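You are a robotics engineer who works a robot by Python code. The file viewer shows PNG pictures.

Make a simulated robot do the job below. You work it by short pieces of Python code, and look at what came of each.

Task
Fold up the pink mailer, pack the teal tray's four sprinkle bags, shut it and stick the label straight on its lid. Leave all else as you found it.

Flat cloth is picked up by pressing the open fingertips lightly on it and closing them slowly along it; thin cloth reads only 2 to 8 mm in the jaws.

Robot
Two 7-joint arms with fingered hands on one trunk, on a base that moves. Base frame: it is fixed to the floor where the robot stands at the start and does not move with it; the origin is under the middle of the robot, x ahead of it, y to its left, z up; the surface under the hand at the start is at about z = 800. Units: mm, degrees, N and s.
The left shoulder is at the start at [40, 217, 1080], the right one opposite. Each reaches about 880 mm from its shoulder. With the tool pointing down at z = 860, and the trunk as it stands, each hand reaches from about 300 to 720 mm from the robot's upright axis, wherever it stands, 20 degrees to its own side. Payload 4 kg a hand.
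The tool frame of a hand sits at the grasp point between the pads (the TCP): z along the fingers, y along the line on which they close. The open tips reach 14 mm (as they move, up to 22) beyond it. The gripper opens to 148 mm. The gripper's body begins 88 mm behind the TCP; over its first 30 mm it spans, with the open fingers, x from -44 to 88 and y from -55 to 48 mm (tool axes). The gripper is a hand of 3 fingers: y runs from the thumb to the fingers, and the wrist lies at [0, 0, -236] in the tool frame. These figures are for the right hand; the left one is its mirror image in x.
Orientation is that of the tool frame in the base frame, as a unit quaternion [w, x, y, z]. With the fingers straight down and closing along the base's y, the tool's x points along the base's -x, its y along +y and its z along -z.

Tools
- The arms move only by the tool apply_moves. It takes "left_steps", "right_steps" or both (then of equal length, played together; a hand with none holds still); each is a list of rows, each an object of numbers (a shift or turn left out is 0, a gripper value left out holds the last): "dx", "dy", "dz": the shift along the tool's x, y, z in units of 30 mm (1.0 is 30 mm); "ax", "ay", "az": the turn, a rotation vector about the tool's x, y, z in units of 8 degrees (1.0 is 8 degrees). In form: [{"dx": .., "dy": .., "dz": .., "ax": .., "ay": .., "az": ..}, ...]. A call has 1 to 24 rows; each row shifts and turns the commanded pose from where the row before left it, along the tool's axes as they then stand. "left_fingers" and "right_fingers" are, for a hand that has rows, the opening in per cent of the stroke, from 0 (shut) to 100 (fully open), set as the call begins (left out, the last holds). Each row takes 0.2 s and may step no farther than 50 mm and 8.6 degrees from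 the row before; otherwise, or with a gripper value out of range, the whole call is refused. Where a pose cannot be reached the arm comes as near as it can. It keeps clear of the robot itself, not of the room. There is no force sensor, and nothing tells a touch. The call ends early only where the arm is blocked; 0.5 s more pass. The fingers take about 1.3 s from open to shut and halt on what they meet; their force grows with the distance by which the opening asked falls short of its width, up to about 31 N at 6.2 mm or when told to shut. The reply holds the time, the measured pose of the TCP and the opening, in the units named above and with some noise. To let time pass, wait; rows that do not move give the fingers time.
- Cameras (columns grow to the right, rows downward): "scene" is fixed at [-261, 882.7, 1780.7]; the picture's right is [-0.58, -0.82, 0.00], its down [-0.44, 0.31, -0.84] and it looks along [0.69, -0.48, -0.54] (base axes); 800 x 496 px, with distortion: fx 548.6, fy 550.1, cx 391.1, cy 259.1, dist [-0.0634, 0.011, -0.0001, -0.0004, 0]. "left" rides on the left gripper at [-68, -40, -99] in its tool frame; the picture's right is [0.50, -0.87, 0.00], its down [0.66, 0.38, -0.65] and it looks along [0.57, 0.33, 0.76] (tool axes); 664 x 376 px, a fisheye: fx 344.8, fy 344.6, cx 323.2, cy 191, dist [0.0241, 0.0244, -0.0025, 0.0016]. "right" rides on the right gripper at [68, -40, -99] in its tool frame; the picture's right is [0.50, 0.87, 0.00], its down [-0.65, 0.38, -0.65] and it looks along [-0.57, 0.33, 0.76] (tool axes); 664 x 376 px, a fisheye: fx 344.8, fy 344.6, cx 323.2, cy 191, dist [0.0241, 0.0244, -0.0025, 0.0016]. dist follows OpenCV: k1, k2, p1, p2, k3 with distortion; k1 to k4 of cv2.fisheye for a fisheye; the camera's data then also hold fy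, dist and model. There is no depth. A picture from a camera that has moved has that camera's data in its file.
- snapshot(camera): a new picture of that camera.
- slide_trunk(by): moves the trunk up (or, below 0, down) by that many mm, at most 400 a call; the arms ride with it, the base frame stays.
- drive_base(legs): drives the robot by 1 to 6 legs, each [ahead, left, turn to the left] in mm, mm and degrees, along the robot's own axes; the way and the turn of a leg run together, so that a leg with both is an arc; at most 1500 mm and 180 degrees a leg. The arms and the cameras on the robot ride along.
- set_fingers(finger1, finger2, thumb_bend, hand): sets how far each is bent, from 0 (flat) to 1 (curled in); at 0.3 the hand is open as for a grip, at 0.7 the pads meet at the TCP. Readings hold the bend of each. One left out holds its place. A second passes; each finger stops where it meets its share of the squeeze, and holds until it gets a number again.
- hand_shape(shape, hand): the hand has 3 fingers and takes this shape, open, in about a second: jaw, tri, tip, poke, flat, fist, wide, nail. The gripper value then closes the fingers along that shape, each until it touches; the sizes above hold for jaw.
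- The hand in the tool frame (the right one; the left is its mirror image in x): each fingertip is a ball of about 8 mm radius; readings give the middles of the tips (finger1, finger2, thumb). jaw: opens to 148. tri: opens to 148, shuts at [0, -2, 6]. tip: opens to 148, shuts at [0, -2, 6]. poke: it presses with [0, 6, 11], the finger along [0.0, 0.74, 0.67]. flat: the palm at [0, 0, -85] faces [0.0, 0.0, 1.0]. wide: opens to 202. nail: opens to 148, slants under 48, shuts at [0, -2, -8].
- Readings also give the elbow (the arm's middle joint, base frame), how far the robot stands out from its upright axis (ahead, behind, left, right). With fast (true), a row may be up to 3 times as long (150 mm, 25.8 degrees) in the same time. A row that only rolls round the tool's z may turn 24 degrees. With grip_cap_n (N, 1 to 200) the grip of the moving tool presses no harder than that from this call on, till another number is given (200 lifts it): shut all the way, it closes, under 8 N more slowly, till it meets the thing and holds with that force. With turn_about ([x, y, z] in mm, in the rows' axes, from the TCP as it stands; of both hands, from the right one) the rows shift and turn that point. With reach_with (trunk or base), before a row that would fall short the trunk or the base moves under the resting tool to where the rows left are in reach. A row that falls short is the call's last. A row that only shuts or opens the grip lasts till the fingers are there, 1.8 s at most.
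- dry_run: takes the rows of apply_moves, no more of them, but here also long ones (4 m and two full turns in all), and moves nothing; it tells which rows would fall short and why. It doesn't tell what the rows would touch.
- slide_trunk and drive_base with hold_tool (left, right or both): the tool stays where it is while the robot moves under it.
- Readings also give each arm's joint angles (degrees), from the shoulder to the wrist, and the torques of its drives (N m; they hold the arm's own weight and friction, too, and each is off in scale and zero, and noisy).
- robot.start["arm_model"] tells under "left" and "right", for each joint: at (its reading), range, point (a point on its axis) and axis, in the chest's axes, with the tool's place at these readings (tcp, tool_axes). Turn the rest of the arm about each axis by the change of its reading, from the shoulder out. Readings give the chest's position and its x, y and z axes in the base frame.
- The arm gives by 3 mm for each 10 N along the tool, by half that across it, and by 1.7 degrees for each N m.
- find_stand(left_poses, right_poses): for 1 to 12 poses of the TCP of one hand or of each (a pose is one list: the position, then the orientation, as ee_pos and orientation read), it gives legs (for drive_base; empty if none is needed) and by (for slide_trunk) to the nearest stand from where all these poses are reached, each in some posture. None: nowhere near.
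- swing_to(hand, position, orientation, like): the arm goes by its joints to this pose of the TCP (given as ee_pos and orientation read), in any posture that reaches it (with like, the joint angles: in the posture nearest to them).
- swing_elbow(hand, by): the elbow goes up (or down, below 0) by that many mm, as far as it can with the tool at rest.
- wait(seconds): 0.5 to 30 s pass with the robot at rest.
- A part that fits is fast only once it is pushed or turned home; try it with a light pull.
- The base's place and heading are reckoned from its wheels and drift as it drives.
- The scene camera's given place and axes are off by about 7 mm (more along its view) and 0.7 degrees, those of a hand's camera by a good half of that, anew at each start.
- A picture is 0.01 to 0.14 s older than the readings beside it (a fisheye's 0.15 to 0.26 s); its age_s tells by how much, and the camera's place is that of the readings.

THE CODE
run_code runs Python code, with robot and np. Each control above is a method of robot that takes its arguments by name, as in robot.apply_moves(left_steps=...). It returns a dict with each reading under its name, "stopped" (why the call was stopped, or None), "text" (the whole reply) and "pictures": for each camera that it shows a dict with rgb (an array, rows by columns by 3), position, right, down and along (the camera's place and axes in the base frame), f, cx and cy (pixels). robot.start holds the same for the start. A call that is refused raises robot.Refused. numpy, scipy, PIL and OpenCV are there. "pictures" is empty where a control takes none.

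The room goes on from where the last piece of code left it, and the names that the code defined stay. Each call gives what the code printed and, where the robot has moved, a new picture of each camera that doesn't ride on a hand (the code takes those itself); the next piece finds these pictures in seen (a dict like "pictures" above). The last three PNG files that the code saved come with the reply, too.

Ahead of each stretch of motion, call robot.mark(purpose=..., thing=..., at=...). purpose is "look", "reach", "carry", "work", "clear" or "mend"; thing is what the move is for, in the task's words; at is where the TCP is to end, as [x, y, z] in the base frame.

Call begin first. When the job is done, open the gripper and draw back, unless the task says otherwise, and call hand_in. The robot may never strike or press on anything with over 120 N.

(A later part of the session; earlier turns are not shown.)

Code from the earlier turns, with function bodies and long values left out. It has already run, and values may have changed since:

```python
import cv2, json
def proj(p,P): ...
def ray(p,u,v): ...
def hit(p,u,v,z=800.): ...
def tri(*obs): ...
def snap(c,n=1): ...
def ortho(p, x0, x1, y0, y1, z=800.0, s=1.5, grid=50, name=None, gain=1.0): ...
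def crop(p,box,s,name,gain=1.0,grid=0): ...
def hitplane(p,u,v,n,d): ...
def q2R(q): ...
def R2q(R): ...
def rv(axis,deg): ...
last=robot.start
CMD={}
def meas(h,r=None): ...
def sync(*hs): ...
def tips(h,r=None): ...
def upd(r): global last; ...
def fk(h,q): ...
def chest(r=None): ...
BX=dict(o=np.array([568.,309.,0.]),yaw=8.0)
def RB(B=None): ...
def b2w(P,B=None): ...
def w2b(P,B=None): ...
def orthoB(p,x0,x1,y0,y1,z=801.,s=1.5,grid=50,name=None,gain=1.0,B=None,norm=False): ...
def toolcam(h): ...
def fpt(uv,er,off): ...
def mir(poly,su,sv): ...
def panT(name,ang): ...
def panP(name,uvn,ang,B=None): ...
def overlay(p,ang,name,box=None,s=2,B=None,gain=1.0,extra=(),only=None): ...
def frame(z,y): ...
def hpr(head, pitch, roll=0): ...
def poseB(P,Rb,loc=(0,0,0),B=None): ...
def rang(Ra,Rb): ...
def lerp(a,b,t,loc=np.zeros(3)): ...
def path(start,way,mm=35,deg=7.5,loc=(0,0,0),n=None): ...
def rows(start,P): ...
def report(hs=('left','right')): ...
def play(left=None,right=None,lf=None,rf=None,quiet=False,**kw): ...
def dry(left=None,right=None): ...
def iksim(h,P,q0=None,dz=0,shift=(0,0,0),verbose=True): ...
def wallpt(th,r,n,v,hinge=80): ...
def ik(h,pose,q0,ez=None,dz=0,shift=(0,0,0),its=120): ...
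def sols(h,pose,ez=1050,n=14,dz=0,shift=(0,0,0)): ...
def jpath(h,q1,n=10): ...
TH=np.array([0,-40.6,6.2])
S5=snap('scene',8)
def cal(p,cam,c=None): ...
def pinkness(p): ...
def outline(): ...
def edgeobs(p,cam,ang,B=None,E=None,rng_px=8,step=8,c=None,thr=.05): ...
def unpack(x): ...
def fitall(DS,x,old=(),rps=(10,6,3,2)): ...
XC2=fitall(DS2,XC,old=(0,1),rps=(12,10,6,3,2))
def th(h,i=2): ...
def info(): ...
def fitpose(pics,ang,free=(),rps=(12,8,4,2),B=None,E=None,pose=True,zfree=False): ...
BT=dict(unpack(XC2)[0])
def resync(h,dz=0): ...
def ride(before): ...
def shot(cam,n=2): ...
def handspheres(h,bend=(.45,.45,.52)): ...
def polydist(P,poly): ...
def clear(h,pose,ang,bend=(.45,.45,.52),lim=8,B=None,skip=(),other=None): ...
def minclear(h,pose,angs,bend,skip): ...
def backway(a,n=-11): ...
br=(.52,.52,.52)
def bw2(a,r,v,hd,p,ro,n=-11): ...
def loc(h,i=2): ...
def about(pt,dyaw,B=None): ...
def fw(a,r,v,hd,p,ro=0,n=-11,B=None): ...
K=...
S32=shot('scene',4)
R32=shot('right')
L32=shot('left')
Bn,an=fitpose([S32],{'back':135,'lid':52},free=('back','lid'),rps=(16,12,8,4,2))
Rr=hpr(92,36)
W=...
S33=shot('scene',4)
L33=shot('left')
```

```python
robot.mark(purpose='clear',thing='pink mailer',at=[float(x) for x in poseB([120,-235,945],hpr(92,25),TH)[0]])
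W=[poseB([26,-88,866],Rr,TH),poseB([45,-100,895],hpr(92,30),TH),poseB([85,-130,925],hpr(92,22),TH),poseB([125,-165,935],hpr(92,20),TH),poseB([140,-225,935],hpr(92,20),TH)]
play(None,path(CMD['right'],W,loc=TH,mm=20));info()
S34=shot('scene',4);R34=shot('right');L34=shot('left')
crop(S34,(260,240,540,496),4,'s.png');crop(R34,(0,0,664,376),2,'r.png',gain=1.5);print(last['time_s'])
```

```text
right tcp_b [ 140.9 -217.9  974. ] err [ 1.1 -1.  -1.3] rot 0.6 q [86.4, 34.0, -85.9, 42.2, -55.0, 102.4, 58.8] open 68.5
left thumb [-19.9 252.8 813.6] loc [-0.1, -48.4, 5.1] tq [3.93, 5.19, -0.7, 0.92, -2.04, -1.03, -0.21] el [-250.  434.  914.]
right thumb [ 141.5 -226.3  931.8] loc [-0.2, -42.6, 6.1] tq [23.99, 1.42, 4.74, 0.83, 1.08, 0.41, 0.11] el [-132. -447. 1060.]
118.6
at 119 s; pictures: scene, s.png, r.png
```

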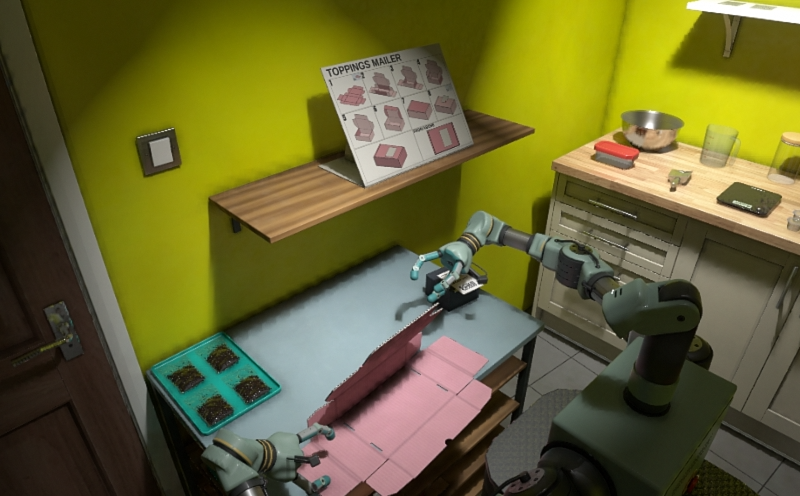

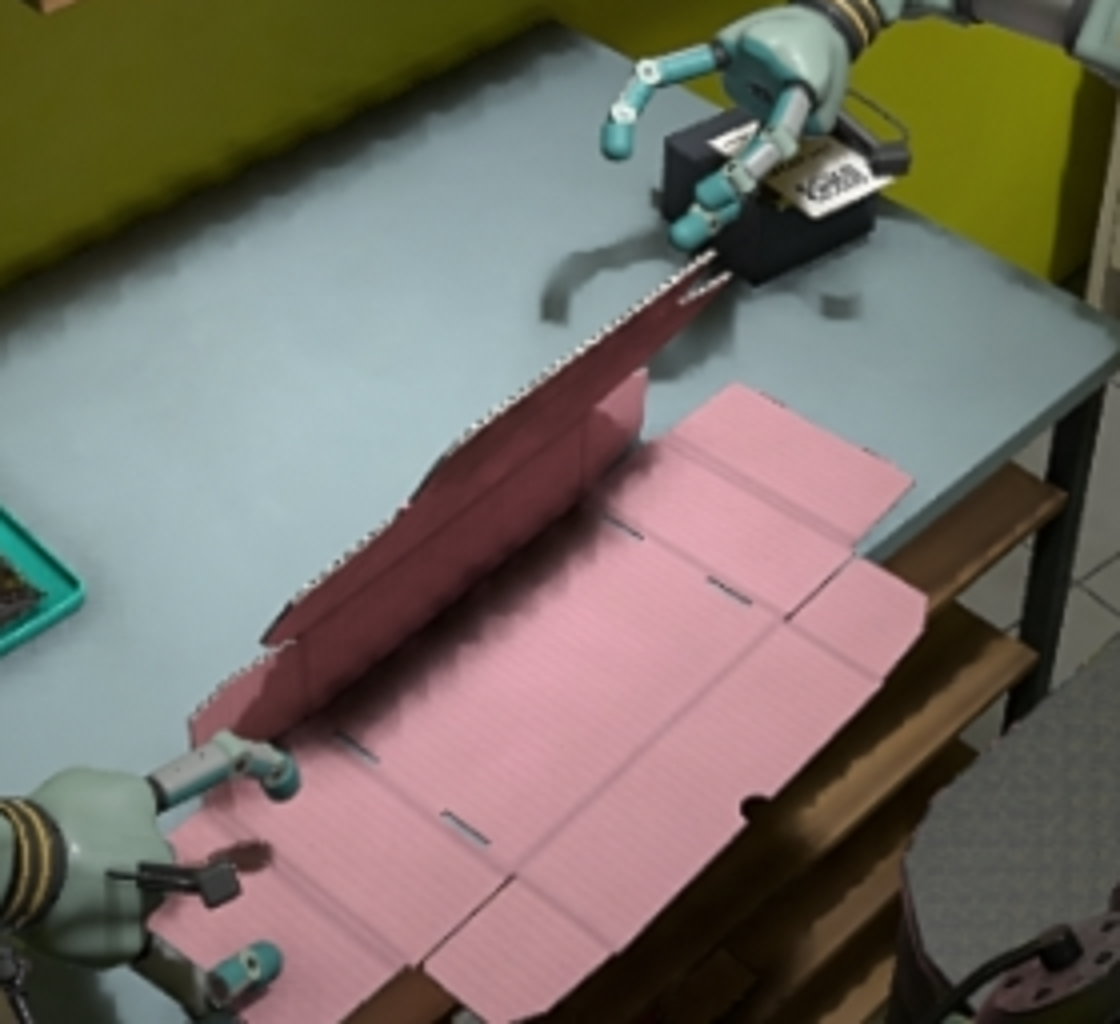

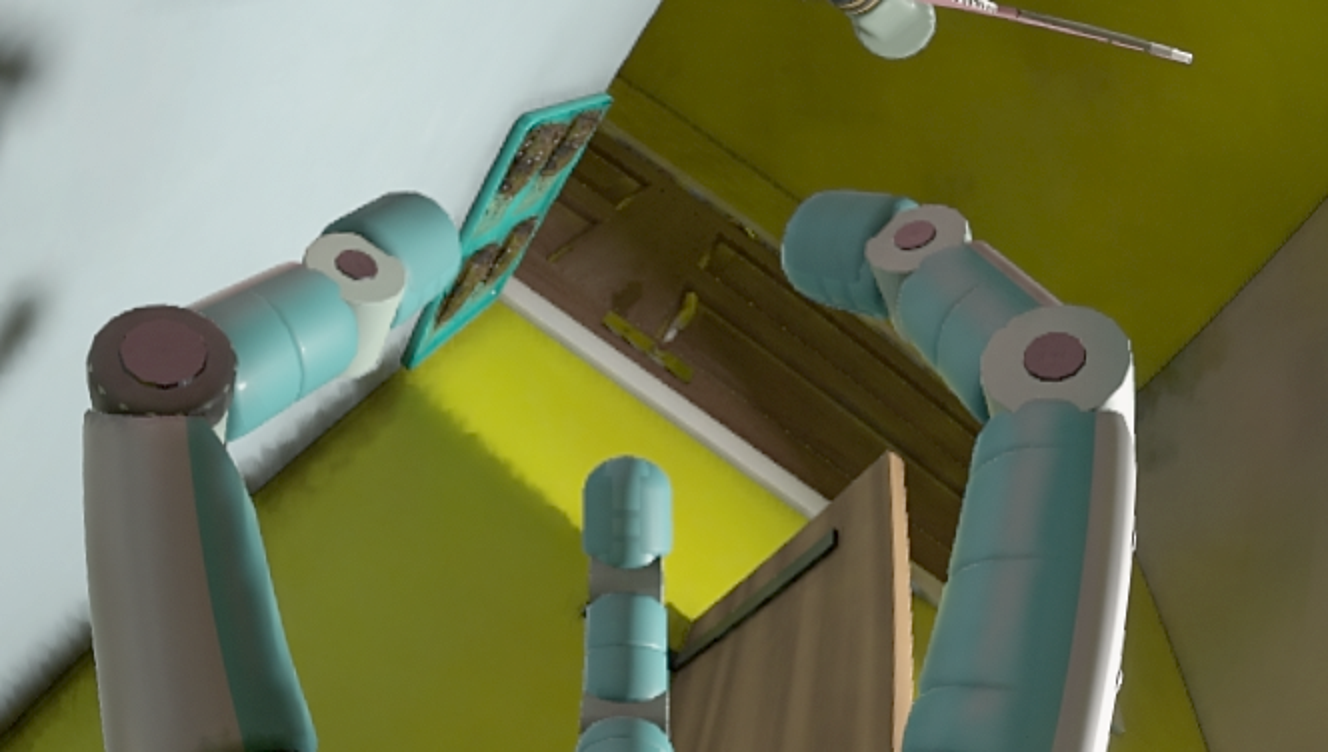

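```python
EF=[e for e in outline() if e[0][0] in 'if' or e[0].startswith('ef')]
Bn,_=fitpose([S34],{},B=about((20,250),7),E=EF,rps=(16,12,8,4,2));print(w2b(Bn['o'],BT),Bn['yaw']-BT['yaw'])
I=overlay(S34,{'back':85,'lid':32},'s.png',box=(280,280,520,496),s=5,B=Bn)
overlay(L34,{'back':85,'lid':32},'l.png',gain=1.5,B=Bn)
# the tuck's free corners as the right camera sees them
for uv in ((596,29),(520,14)):print(w2b(hitplane(R34,*uv,RB(Bn)[:,1],RB(Bn)[:,1]@Bn['o']-108),Bn))
```

```text
fit [72] med 0.41 {'o': array([457.7, 345.1,   0. ]), 'yaw': np.float64(14.435782312652556), 'z': np.float64(800.8001589709896)} {}
[-103.6   47.2    0. ] 5.726487239633689
[ -27.5 -108.  1055.9]
[  -1.2 -108.  1014.4]
at 119 s; pictures: s.png, l.png
```

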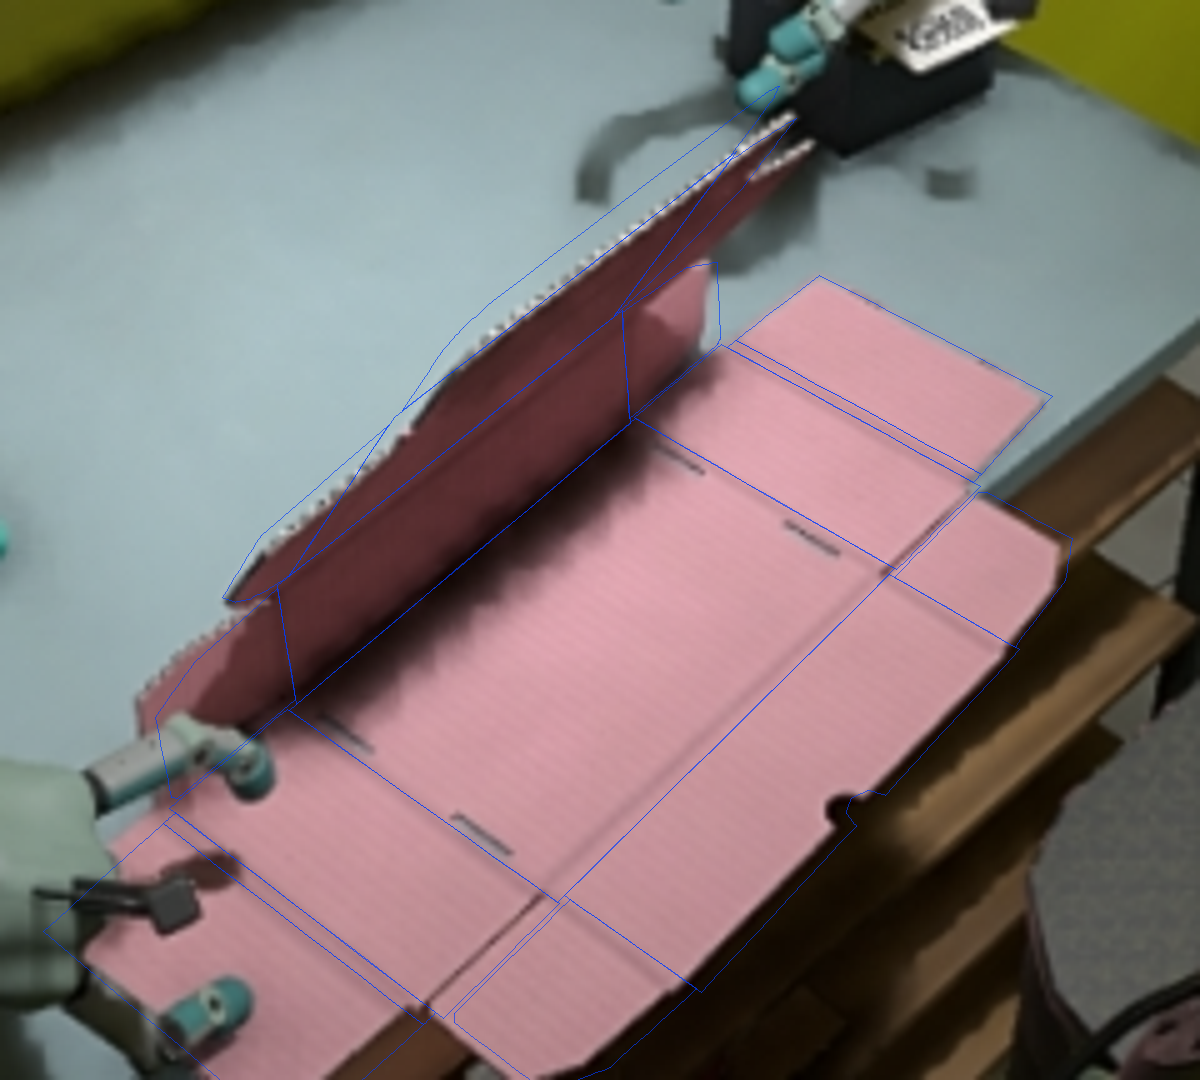

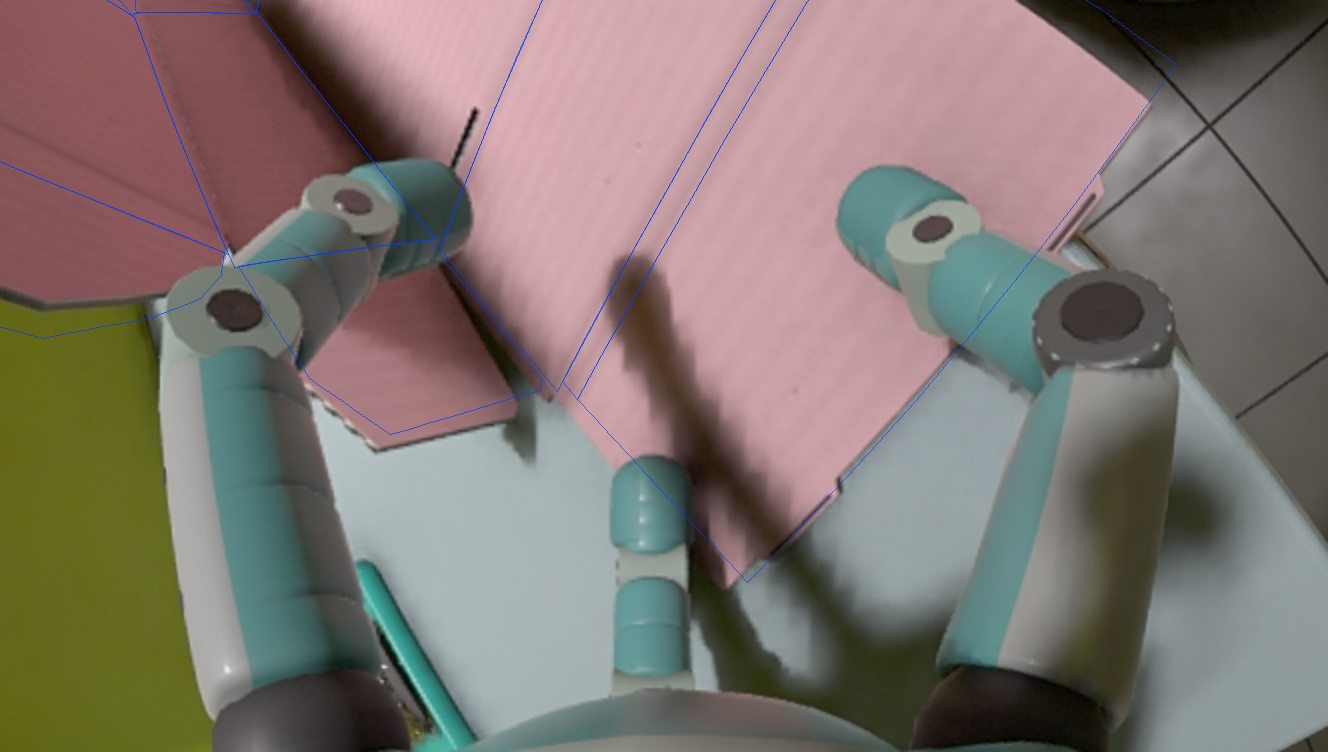

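```python
def slotfit(p,B=None,which=((42,117),(-42,117),(42,-117),(-42,-117)),win=12):
    B=dict(B or BX)
    for it in range(3):
        src=[];dst=[]
        for (u,v) in which:
            w=win if it==0 else 6
            us=np.arange(u-17-w,u+17+w,.5);vs=np.arange(v-2.5-w,v+2.5+w,.5);Uu,Vv=np.meshgrid(us,vs)
            uv=proj(p,b2w(np.stack([Uu,Vv,np.full_like(Uu,800.5)],-1),B)).astype(np.float32)
            im=cv2.remap(p['rgb'].astype(np.float32),uv[...,0],uv[...,1],cv2.INTER_LINEAR)
            d=(im[...,0]-im[...,1]);d=np.median(d,axis=0,keepdims=True)-d;d=np.clip(d-.35*d.max(),0,None)
            if d.max()<2:continue
            pu=d.max(0);m=us[pu>.3*np.percentile(pu,70)+1e-6]
            src.append((u,v));dst.append(((m.min()+m.max())/2,(d*Vv).sum()/d.sum()))
        src=np.array(src,float);dst=np.array(dst);a=src-src.mean(0);b=dst-dst.mean(0)
        t=np.degrees(np.arctan2((a[:,0]*b[:,1]-a[:,1]*b[:,0]).sum(),(a*b).sum()));R=rv([0,0,1],t)[:2,:2]
        o=dst.mean(0)-R@src.mean(0);B=dict(o=b2w([o[0],o[1],0],B),yaw=B['yaw']+t,z=B['z'])
    print('slots res',np.round(dst-(src@R.T+o),1).tolist(),'BT',w2b(B['o'],BT),'yaw %.1f'%(B['yaw']-BT['yaw']));return B
slotfit(shot('scene',1) if False else cal(S5,'scene'),dict(unpack(XC2)[0]))
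Bn=slotfit(S34,Bn);BX.update(Bn)
EB=[e for e in outline() if e[0][:2] in('eb','wL','wR','tu')]
_,an=fitpose([S34,L34],{'back':85,'lid':35,'ebL':-8,'ebR':-8},free=('back','lid','ebL','ebR'),E=EB,pose=False,rps=(12,8,4,2))
overlay(S34,an,'s.png',box=(280,280,520,496),s=5);overlay(L34,an,'l.png',gain=1.5)
```

```text
slots res [[-0.2, 0.4], [0.3, 0.1], [-0.3, -0.1], [0.2, -0.3]] BT [-2.5 -1.3  0. ] yaw -0.2
slots res [[-1.3, 0.1], [1.4, 0.0], [-1.8, 0.2], [1.7, -0.3]] BT [-99.  50.   0.] yaw 4.3
fit [20, 13] med 0.38 {'o': array([461.9, 348.6,   0. ]), 'yaw': np.float64(13.04163391903607), 'z': np.float64(800.800186772598)} {'back': 90.8, 'lid': 34.2, 'ebL': -1.9, 'ebR': -7.5}
at 119 s; pictures: s.png, l.png
```

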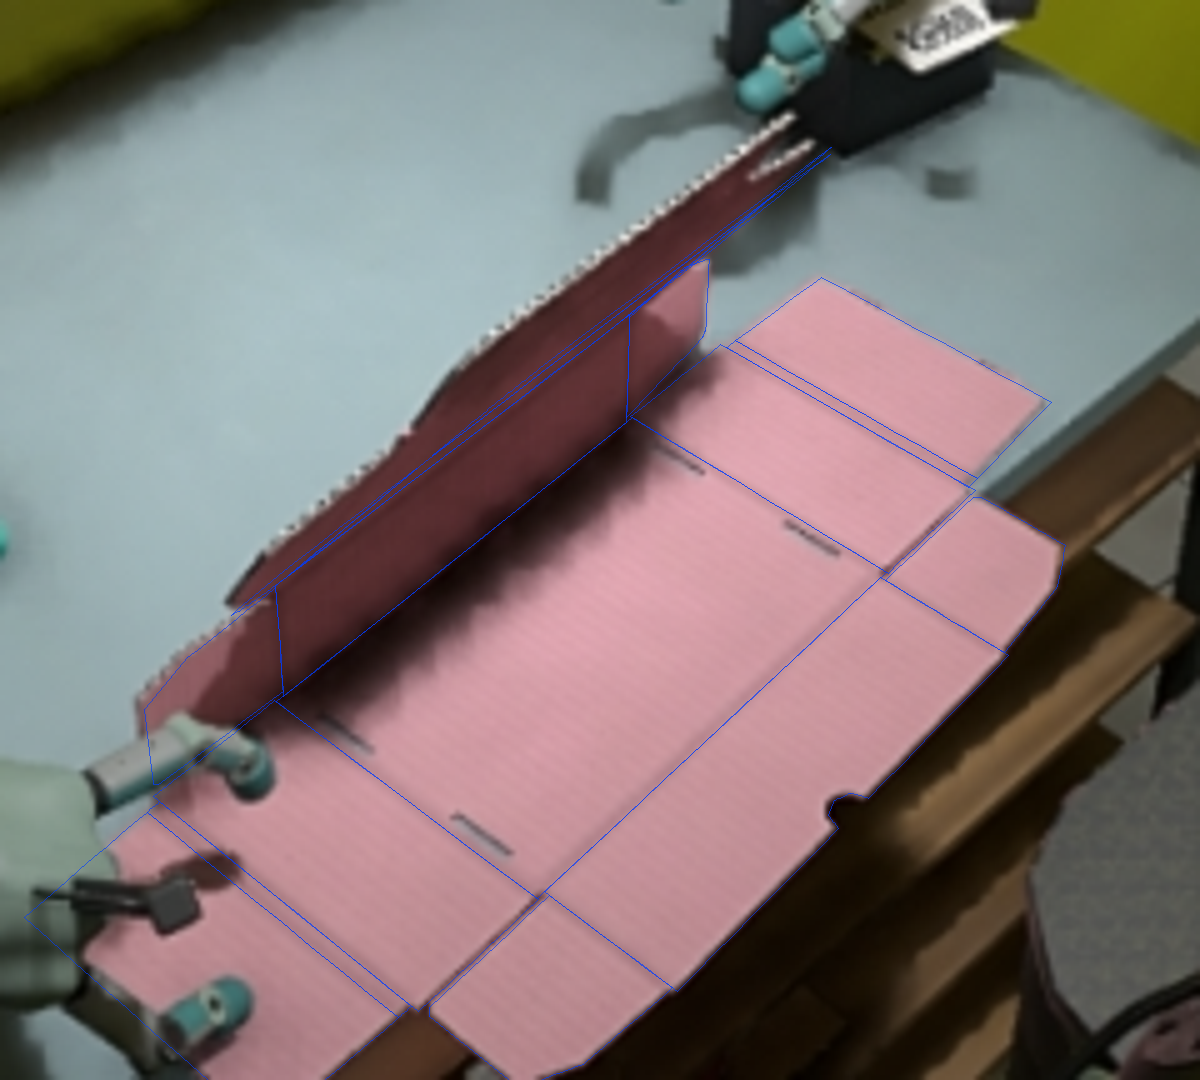

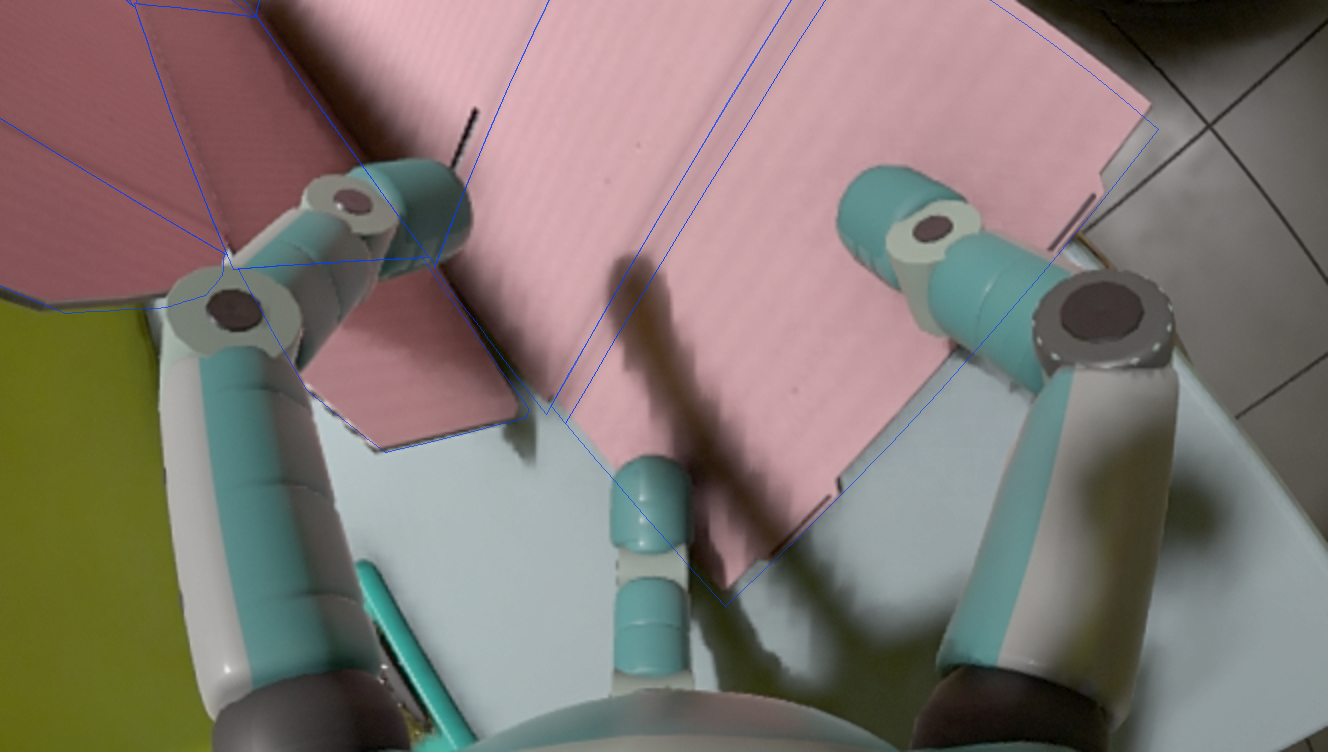

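```python
AN={'back':88,'lid':33,'ebL':-5,'ebR':-8}
Bgoal=about((20,250),-5.0);print(w2b(Bgoal['o'],BT),Bgoal['yaw']-BT['yaw'])
for ro,lid in ((-85,33),(-60,20),(-45,0),(-30,-15),(-15,-30),(-5,-38)):
    P=poseB(wallpt(90,60,-11,-104),hpr(96,18,ro),TH,Bgoal)
    q,e,el=ik('right',P,last['right_joint angles'],1020,its=40)
    print(ro,lid,clear('right',P,{'back':90,'lid':lid,'ebR':-3},br,lim=4,B=Bgoal),round(e),q.round())
bl=(.6,.6,.6);TL=np.array([0,-26,6.])
for u,v,hd,p,ro in ((5,0,-56,48,40),(5,20,-56,45,40),(0,10,-60,45,45),(10,0,-50,48,45)):
    P=poseB([u,v,809],hpr(hd,p,ro),TL,Bgoal);q,e,el=ik('left',P,last['left_joint angles'],980,its=60)
    print(u,v,hd,p,ro,clear('left',P,AN,bl,lim=12,B=Bgoal,skip=('thT','th2','th1','f1T','f12'),other=(*poseB(wallpt(90,60,-11,-104),hpr(96,18,-85),TH,Bgoal),br)),round(e),q.round())
```

```text
[-120.8   51.     0. ] -0.667590573408205
-85 33 {'thT~back': 3, 'f20~wR': -7, 'f21~wR': -1} 0 [ 78.  38. -95.  75. -36.  65. -18.]
-60 20 {'thT~back': 3, 'f21~lid': -10, 'f22~lid': -10, 'f2T~lid': 0, 'f20~wR': -5, 'f21~wR': -11, 'f22~wR': -3, 'palm~wR': 1} 0 [ 78.  37. -93.  75. -38.  66.  10.]
-45 0 {'th2~back': 3, 'thT~back': 3, 'f21~lid': -9, 'f22~lid': -6, 'f2T~lid': 0, 'f20~wR': -12, 'f21~wR': -12, 'f22~wR': 2, 'palm~wR': -5} 0 [ 78.  36. -91.  74. -40.  67.  26.]
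-30 -15 {'th2~back': 3, 'thT~back': 2, 'f21~lid': -10, 'f22~lid': -8, 'f2T~lid': -3, 'f20~wR': -10, 'f21~wR': -12, 'palm~wR': -6} 0 [ 79.  35. -90.  71. -41.  69.  41.]
-15 -30 {'th2~back': 2, 'thT~back': 2, 'f21~lid': -11, 'f22~lid': -10, 'f2T~lid': -6, 'th2~ebR': 3, 'f20~wR': -7, 'f21~wR': -10, 'palm~wR': -4} 0 [ 79.  34. -89.  68. -42.  71.  56.]
-5 -38 {'th2~back': 1, 'thT~back': 2, 'f21~lid': -11, 'f22~lid': -10, 'f2T~lid': -8, 'th1~ebR': 3, 'th2~ebR': 2, 'f20~wR': -8, 'f21~wR': -12, 'palm~wR': -2} 0 [ 79.  32. -89.  66. -43.  72.  65.]
5 0 -56 48 40 {} 0 [  66.   41.  -75.  122. -141.   70.  146.]
5 20 -56 45 40 {} 0 [  64.   46.  -74.  124. -140.   64.  145.]
0 10 -60 45 45 {} 0 [  66.   46.  -76.  123. -136.   61.  138.]
10 0 -50 48 45 {} 0 [  67.   40.  -76.  124. -149.   74.  149.]
at 119 s; pictures: none, as the robot has not moved
```

```python
for hd,p,ro in ((88,20,-92),(84,22,-95),(80,22,-95)):
    print(hd,p,ro,[clear('right',poseB(wallpt(88,60,-12,v),hpr(hd,p,ro),TH,Bgoal),AN,br,lim=3,B=Bgoal) for v in (-200,-160,-130,-104)])
for hd in (84,76):print(hd,[(ro,lid,clear('right',poseB(wallpt(90,60,-11,-104),hpr(hd,20,ro),TH,Bgoal),{'back':90,'lid':lid,'ebR':8},br,lim=0,B=Bgoal)) for ro,lid in ((-60,5),(-45,-12),(-30,-28),(-20,-35))])
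robot.mark(purpose='mend',thing='pink mailer',at=[float(x) for x in poseB([82,-240,806],hpr(92,42),TH,Bgoal)[0]])
PR=path(CMD['right'],[poseB([100,-242,850],hpr(92,38),TH),poseB([94,-240,816],hpr(92,42),TH)],loc=TH,mm=28)
print([clear('right',P,AN,br,lim=6) for P in PR])
play(None,PR);resync('right')
PR=[poseB([94,-240,z],hpr(92,42),TH) for z in (810,806)]+path(poseB([94,-240,806],hpr(92,42),TH),[poseB([80.5,-240,806],hpr(94,42),TH,Bgoal)],loc=TH,mm=10)
play(None,PR);info()
S35=shot('scene',4);Bn=slotfit(S35,Bgoal);overlay(S35,AN,'s.png',box=(280,280,520,496),s=5,B=Bn)
```

```text
88 20 -92 [{'thT~ebR': -1}, {'th2~ebR': -2, 'thT~ebR': -2}, {'th2~ebR': 2, 'thT~ebR': 2}, {}]
84 22 -95 [{'thT~ebR': -1}, {'th2~ebR': -3, 'thT~ebR': -2}, {'th2~ebR': 2, 'thT~ebR': 2}, {}]
80 22 -95 [{'thT~ebR': -1}, {'th2~ebR': -3, 'thT~ebR': -2}, {'th1~ebR': 3, 'th2~ebR': 1, 'thT~ebR': 2}, {}]
84 [(-60, 5, {}), (-45, -12, {}), (-30, -28, {}), (-20, -35, {'f22~lid': 0})]
76 [(-60, 5, {}), (-45, -12, {}), (-30, -28, {'th2~back': 0, 'th0~ebR': -2, 'th1~ebR': 0, 'th2~ebR': 0}), (-20, -35, {'th2~back': -1, 'f22~lid': -2, 'f2T~lid': -2, 'th0~ebR': -4, 'th1~ebR': -3, 'th2~ebR': -1})]
[{}, {}, {}, {}, {}]
right tcp_b [  93.4 -217.1  850.7] err [0.2 0.4 0.4] rot 1.0 q [84.9, 29.2, -94.6, 44.5, -67.0, 94.0, 60.1] open 68.5
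right tcp_b [  39.6 -221.9  842.7] err [ 1.6 -1.   2.4] rot 0.5 q [84.2, 42.6, -94.4, 71.6, -65.5, 76.6, 78.3] open 68.6
left thumb [-28.3 248.7 812.3] loc [-0.2, -48.2, 5.8] tq [5.6, 5.51, -0.62, 0.34, -2.41, -1.57, -0.3] el [-244.  450.  914.]
right thumb [  39.2 -246.4  808.1] loc [0.2, -42.1, 5.1] tq [17.72, 1.53, 3.91, 1.17, 0.38, 1.02, 0.14] el [-231. -482. 1046.]
slots res [[-4.6, -0.3], [4.4, 0.4], [-2.1, -0.3], [2.4, 0.2]] BT [-117.9   47.1    0. ] yaw 0.7
at 122 s; pictures: scene, s.png
```

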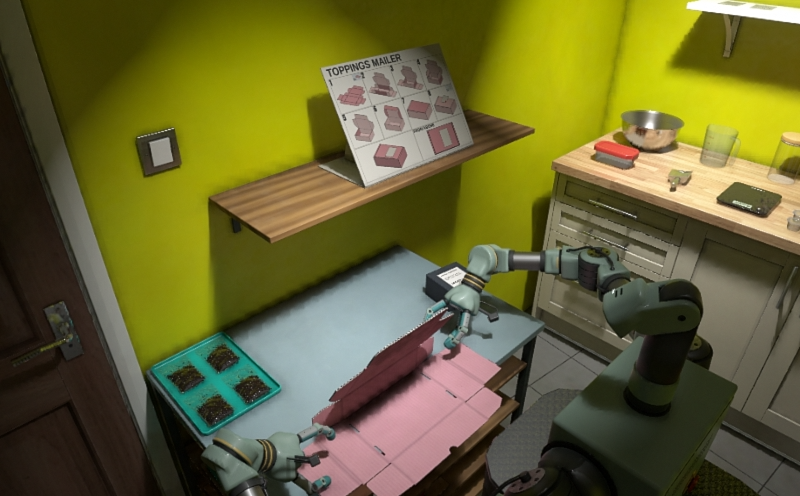

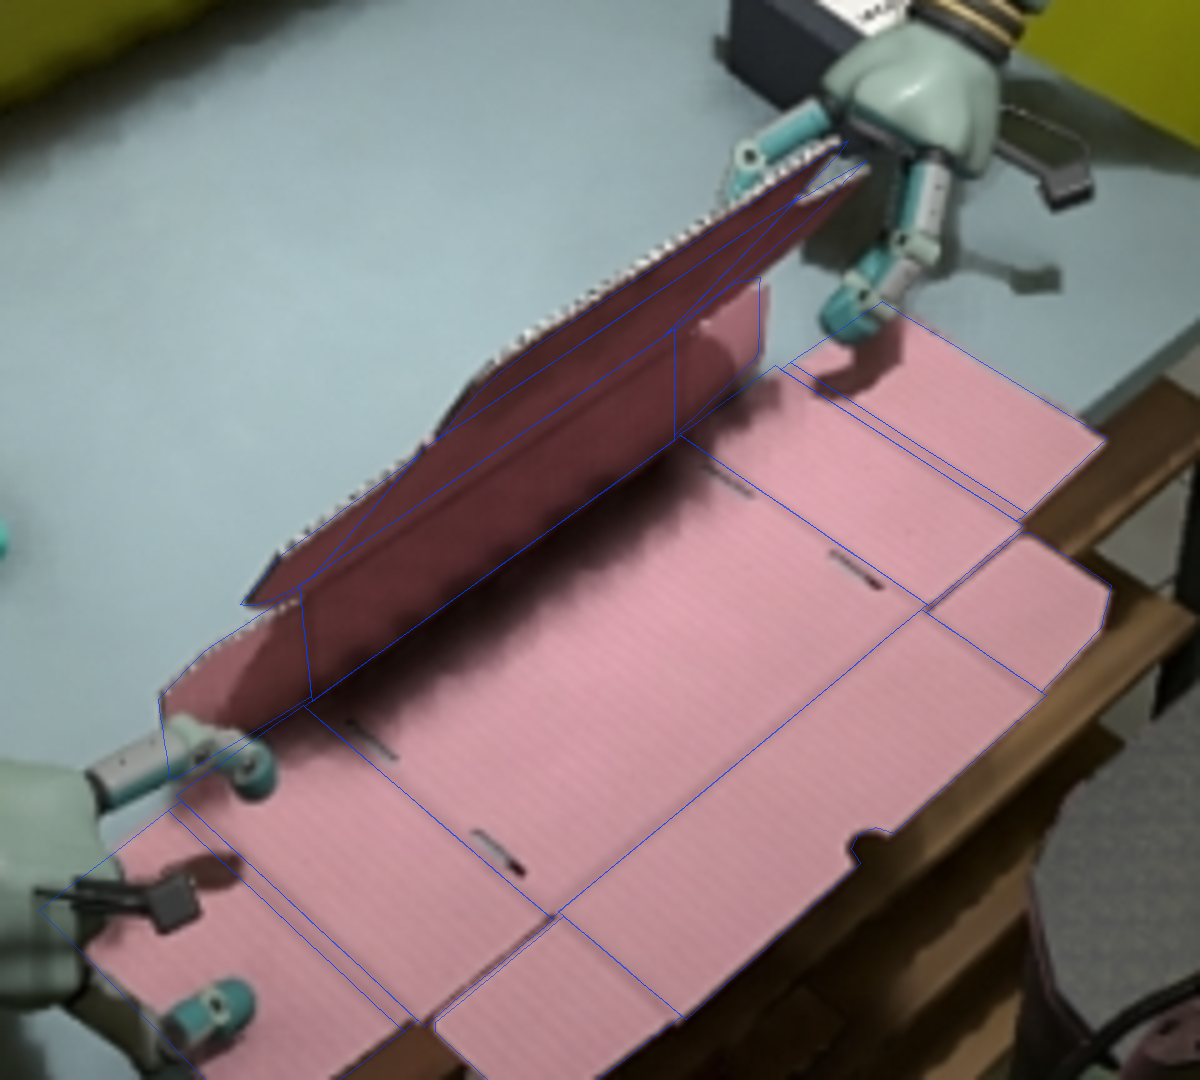

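```python
BX.update(Bn)
print(BX, BT)
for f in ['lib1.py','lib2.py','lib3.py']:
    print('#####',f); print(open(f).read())
```

```text
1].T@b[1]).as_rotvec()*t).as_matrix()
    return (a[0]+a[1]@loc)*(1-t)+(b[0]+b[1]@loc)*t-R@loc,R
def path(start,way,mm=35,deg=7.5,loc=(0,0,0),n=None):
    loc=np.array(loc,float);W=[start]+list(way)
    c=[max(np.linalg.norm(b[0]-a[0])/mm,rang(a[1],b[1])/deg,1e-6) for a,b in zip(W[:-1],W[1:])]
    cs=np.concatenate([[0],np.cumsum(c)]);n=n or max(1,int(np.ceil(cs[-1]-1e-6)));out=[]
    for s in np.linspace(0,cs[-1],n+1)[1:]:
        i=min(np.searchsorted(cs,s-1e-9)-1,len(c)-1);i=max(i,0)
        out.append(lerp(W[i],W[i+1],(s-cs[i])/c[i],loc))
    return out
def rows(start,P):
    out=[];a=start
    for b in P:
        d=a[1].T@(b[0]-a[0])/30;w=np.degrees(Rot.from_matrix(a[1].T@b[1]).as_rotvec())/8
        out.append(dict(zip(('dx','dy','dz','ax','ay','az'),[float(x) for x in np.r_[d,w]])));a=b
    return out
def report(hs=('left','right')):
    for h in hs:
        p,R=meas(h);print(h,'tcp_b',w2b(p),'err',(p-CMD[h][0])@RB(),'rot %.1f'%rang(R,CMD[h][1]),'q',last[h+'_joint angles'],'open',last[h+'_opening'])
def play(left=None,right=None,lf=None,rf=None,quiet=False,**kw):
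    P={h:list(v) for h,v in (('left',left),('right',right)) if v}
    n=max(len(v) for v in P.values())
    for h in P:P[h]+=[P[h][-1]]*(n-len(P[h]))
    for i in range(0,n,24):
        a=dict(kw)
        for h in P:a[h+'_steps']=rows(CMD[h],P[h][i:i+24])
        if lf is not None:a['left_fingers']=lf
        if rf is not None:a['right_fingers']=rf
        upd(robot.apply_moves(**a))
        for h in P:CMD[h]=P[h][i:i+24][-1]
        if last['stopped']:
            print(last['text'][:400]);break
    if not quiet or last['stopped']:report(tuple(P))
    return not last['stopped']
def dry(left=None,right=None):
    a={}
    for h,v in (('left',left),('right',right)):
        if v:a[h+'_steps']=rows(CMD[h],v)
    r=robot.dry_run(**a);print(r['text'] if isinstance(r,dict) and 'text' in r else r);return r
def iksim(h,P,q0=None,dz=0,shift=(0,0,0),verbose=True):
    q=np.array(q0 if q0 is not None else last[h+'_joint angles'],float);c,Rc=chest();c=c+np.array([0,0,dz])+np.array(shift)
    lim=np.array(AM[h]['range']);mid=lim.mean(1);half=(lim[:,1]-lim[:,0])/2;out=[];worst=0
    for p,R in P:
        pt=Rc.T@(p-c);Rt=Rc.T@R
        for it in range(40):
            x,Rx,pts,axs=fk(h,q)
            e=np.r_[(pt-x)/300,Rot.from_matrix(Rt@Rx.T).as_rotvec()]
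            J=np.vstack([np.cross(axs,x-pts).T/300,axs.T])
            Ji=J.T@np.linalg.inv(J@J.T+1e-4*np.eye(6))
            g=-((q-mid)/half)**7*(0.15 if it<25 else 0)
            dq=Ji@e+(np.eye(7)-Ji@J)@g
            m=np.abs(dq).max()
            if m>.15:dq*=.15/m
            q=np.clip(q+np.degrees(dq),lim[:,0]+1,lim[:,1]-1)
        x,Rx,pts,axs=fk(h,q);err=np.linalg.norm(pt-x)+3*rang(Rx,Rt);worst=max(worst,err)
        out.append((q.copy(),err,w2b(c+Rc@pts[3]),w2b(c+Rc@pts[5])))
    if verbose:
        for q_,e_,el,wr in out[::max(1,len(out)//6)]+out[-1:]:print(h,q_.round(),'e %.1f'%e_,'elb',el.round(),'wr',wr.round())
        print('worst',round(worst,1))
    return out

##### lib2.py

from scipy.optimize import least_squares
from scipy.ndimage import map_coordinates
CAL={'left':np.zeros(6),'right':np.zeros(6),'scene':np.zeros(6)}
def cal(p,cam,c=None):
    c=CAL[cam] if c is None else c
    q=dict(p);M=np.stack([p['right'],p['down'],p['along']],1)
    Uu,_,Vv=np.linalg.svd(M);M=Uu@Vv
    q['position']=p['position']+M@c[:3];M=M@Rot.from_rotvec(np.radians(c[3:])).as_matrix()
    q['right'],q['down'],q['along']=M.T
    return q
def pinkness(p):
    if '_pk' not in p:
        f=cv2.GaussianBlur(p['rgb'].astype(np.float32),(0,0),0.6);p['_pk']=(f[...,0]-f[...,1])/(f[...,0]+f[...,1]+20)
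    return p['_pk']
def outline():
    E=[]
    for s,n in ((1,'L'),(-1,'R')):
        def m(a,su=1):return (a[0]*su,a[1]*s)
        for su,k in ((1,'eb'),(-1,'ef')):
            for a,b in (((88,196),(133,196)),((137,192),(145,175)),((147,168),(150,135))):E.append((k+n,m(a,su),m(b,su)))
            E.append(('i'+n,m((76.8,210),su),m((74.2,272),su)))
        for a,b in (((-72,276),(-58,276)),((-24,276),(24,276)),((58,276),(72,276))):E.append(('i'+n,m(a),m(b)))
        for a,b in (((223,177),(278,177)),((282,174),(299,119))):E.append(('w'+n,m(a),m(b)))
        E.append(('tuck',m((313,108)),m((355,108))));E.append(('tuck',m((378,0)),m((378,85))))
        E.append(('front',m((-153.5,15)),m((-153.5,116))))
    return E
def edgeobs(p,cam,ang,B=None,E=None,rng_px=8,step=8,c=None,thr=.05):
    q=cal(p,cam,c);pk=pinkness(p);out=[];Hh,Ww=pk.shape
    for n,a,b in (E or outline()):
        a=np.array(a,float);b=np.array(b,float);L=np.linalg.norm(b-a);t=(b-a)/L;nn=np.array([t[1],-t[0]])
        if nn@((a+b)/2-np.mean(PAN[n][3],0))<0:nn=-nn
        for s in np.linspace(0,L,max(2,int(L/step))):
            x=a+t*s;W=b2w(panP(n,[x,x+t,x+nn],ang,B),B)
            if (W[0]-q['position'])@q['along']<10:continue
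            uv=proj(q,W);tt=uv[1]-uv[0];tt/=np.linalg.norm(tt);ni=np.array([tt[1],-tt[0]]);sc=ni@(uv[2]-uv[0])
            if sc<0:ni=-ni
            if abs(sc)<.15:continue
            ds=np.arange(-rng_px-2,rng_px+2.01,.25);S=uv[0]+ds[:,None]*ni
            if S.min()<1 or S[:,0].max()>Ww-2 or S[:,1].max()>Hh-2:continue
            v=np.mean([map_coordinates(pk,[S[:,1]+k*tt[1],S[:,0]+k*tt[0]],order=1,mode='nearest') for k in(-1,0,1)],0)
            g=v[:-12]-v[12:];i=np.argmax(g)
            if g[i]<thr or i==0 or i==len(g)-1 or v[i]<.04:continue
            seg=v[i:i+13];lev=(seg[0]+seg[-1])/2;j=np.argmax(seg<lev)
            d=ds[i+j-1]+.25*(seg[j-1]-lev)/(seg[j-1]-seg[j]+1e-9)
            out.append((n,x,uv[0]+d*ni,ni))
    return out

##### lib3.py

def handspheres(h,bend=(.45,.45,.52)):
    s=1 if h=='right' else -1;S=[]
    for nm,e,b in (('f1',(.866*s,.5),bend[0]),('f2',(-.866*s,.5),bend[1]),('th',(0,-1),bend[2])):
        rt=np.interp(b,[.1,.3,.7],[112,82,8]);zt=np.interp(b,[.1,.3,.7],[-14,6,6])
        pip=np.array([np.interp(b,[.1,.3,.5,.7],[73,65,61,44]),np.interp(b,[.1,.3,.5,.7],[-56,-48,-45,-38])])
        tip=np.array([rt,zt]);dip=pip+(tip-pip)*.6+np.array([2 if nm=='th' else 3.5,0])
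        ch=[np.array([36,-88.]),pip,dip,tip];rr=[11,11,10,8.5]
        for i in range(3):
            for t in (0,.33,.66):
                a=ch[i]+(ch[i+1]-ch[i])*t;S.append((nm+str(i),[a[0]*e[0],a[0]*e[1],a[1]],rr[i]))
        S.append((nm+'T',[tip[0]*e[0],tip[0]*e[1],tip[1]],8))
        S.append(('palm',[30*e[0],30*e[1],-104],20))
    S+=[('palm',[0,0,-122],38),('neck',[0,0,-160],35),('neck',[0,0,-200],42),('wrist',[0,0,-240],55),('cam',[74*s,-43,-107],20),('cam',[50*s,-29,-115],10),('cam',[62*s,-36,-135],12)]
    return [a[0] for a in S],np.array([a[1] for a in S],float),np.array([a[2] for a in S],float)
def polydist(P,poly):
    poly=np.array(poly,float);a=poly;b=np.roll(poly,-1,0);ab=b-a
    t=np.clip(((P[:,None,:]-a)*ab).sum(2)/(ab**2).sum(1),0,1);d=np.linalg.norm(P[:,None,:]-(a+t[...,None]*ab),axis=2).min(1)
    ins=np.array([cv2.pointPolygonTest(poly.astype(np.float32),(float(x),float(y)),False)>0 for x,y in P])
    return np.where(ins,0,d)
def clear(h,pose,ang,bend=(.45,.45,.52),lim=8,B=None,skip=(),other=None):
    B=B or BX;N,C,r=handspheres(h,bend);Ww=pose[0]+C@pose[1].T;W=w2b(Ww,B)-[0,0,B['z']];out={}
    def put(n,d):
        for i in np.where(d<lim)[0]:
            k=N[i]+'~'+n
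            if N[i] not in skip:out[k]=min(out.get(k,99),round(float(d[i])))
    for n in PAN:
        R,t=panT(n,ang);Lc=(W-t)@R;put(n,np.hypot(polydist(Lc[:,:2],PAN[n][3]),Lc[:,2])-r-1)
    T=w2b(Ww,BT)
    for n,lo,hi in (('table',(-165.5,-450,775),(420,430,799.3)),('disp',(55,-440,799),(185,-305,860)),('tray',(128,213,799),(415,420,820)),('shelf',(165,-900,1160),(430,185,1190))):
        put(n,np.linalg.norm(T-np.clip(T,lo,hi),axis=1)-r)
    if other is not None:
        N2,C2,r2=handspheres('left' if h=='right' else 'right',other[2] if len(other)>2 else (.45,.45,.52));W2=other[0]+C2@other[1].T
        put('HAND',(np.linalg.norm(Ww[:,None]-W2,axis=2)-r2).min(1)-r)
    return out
at 122 s; pictures: none, as the robot has not moved
```

```python
ps=shot('scene');pl=shot('left');pr=shot('right')
crop(ps,(250,60,700,400),2.4,'a.png')
overlay(pl,AN,'b.png',s=1.6);overlay(pr,AN,'c.png',s=1.6)
```

```text
at 122 s; pictures: a.png, b.png, c.png
```

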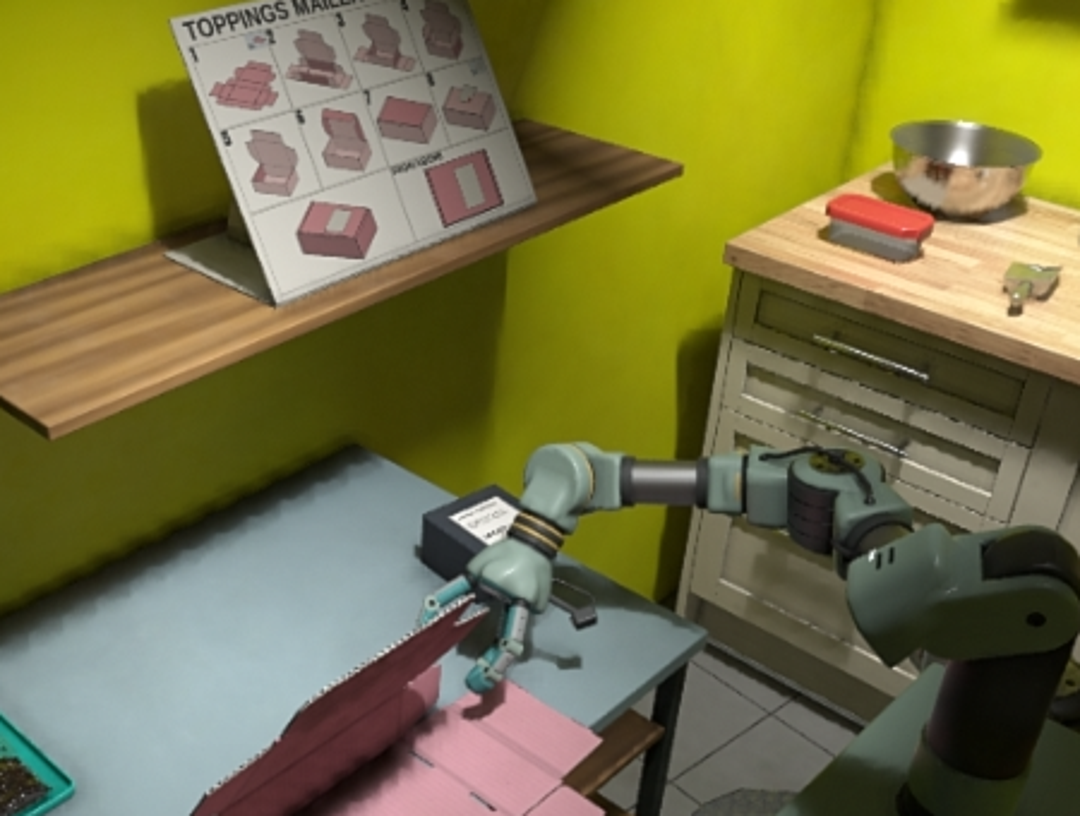

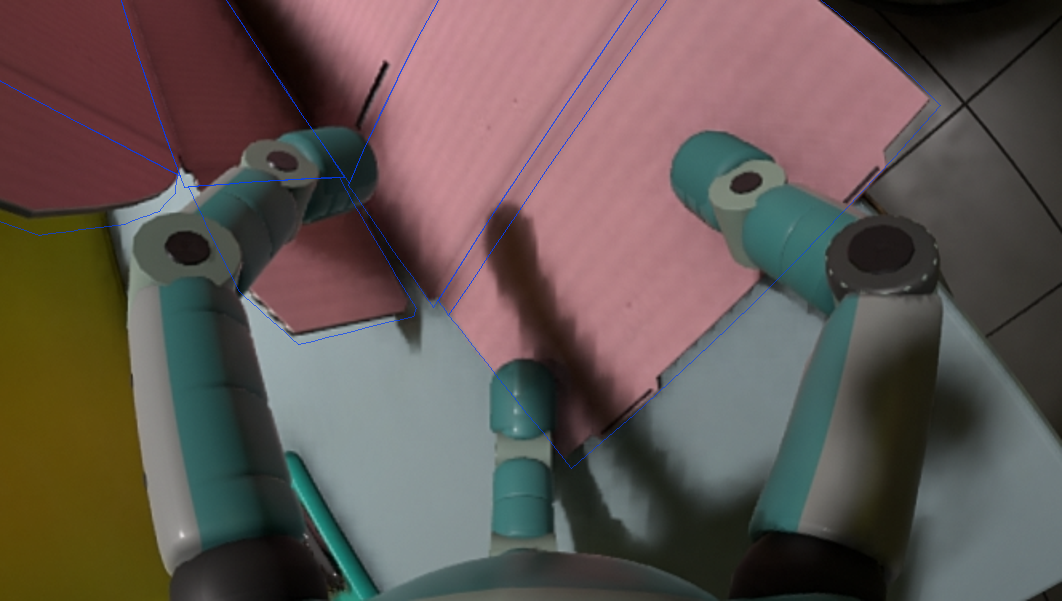

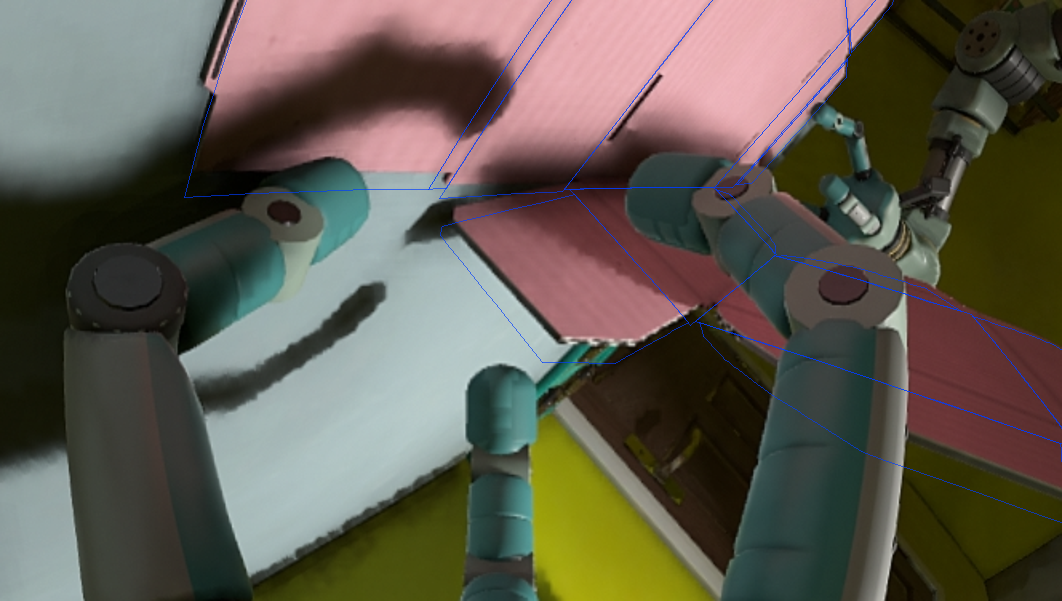

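```python
overlay(ps,AN,'a.png',box=(100,150,700,496),s=2.4)
crop(ps,(0,0,800,496),1.6,'b.png')
info();report()
```

```text
left thumb [-24.9 249.  812.3] loc [-0.2, -48.2, 5.8] tq [5.6, 5.51, -0.62, 0.34, -2.41, -1.57, -0.3] el [-253.  436.  914.]
right thumb [  73.5 -240.8  808.1] loc [0.2, -42.1, 5.1] tq [17.72, 1.53, 3.91, 1.17, 0.38, 1.02, 0.14] el [-181. -493. 1046.]
left tcp_b [ 17.  236.9 833.6] err [-1.1 -0.6  8.7] rot 0.6 q [42.3, 48.4, -21.4, 82.2, -119.3, 119.7, 131.3] open 81.1
right tcp_b [  72.4 -216.3  842.7] err [ 1.7 -0.9  2.4] rot 0.5 q [84.2, 42.6, -94.4, 71.6, -65.5, 76.6, 78.3] open 68.6
at 122 s; pictures: a.png, b.png
```

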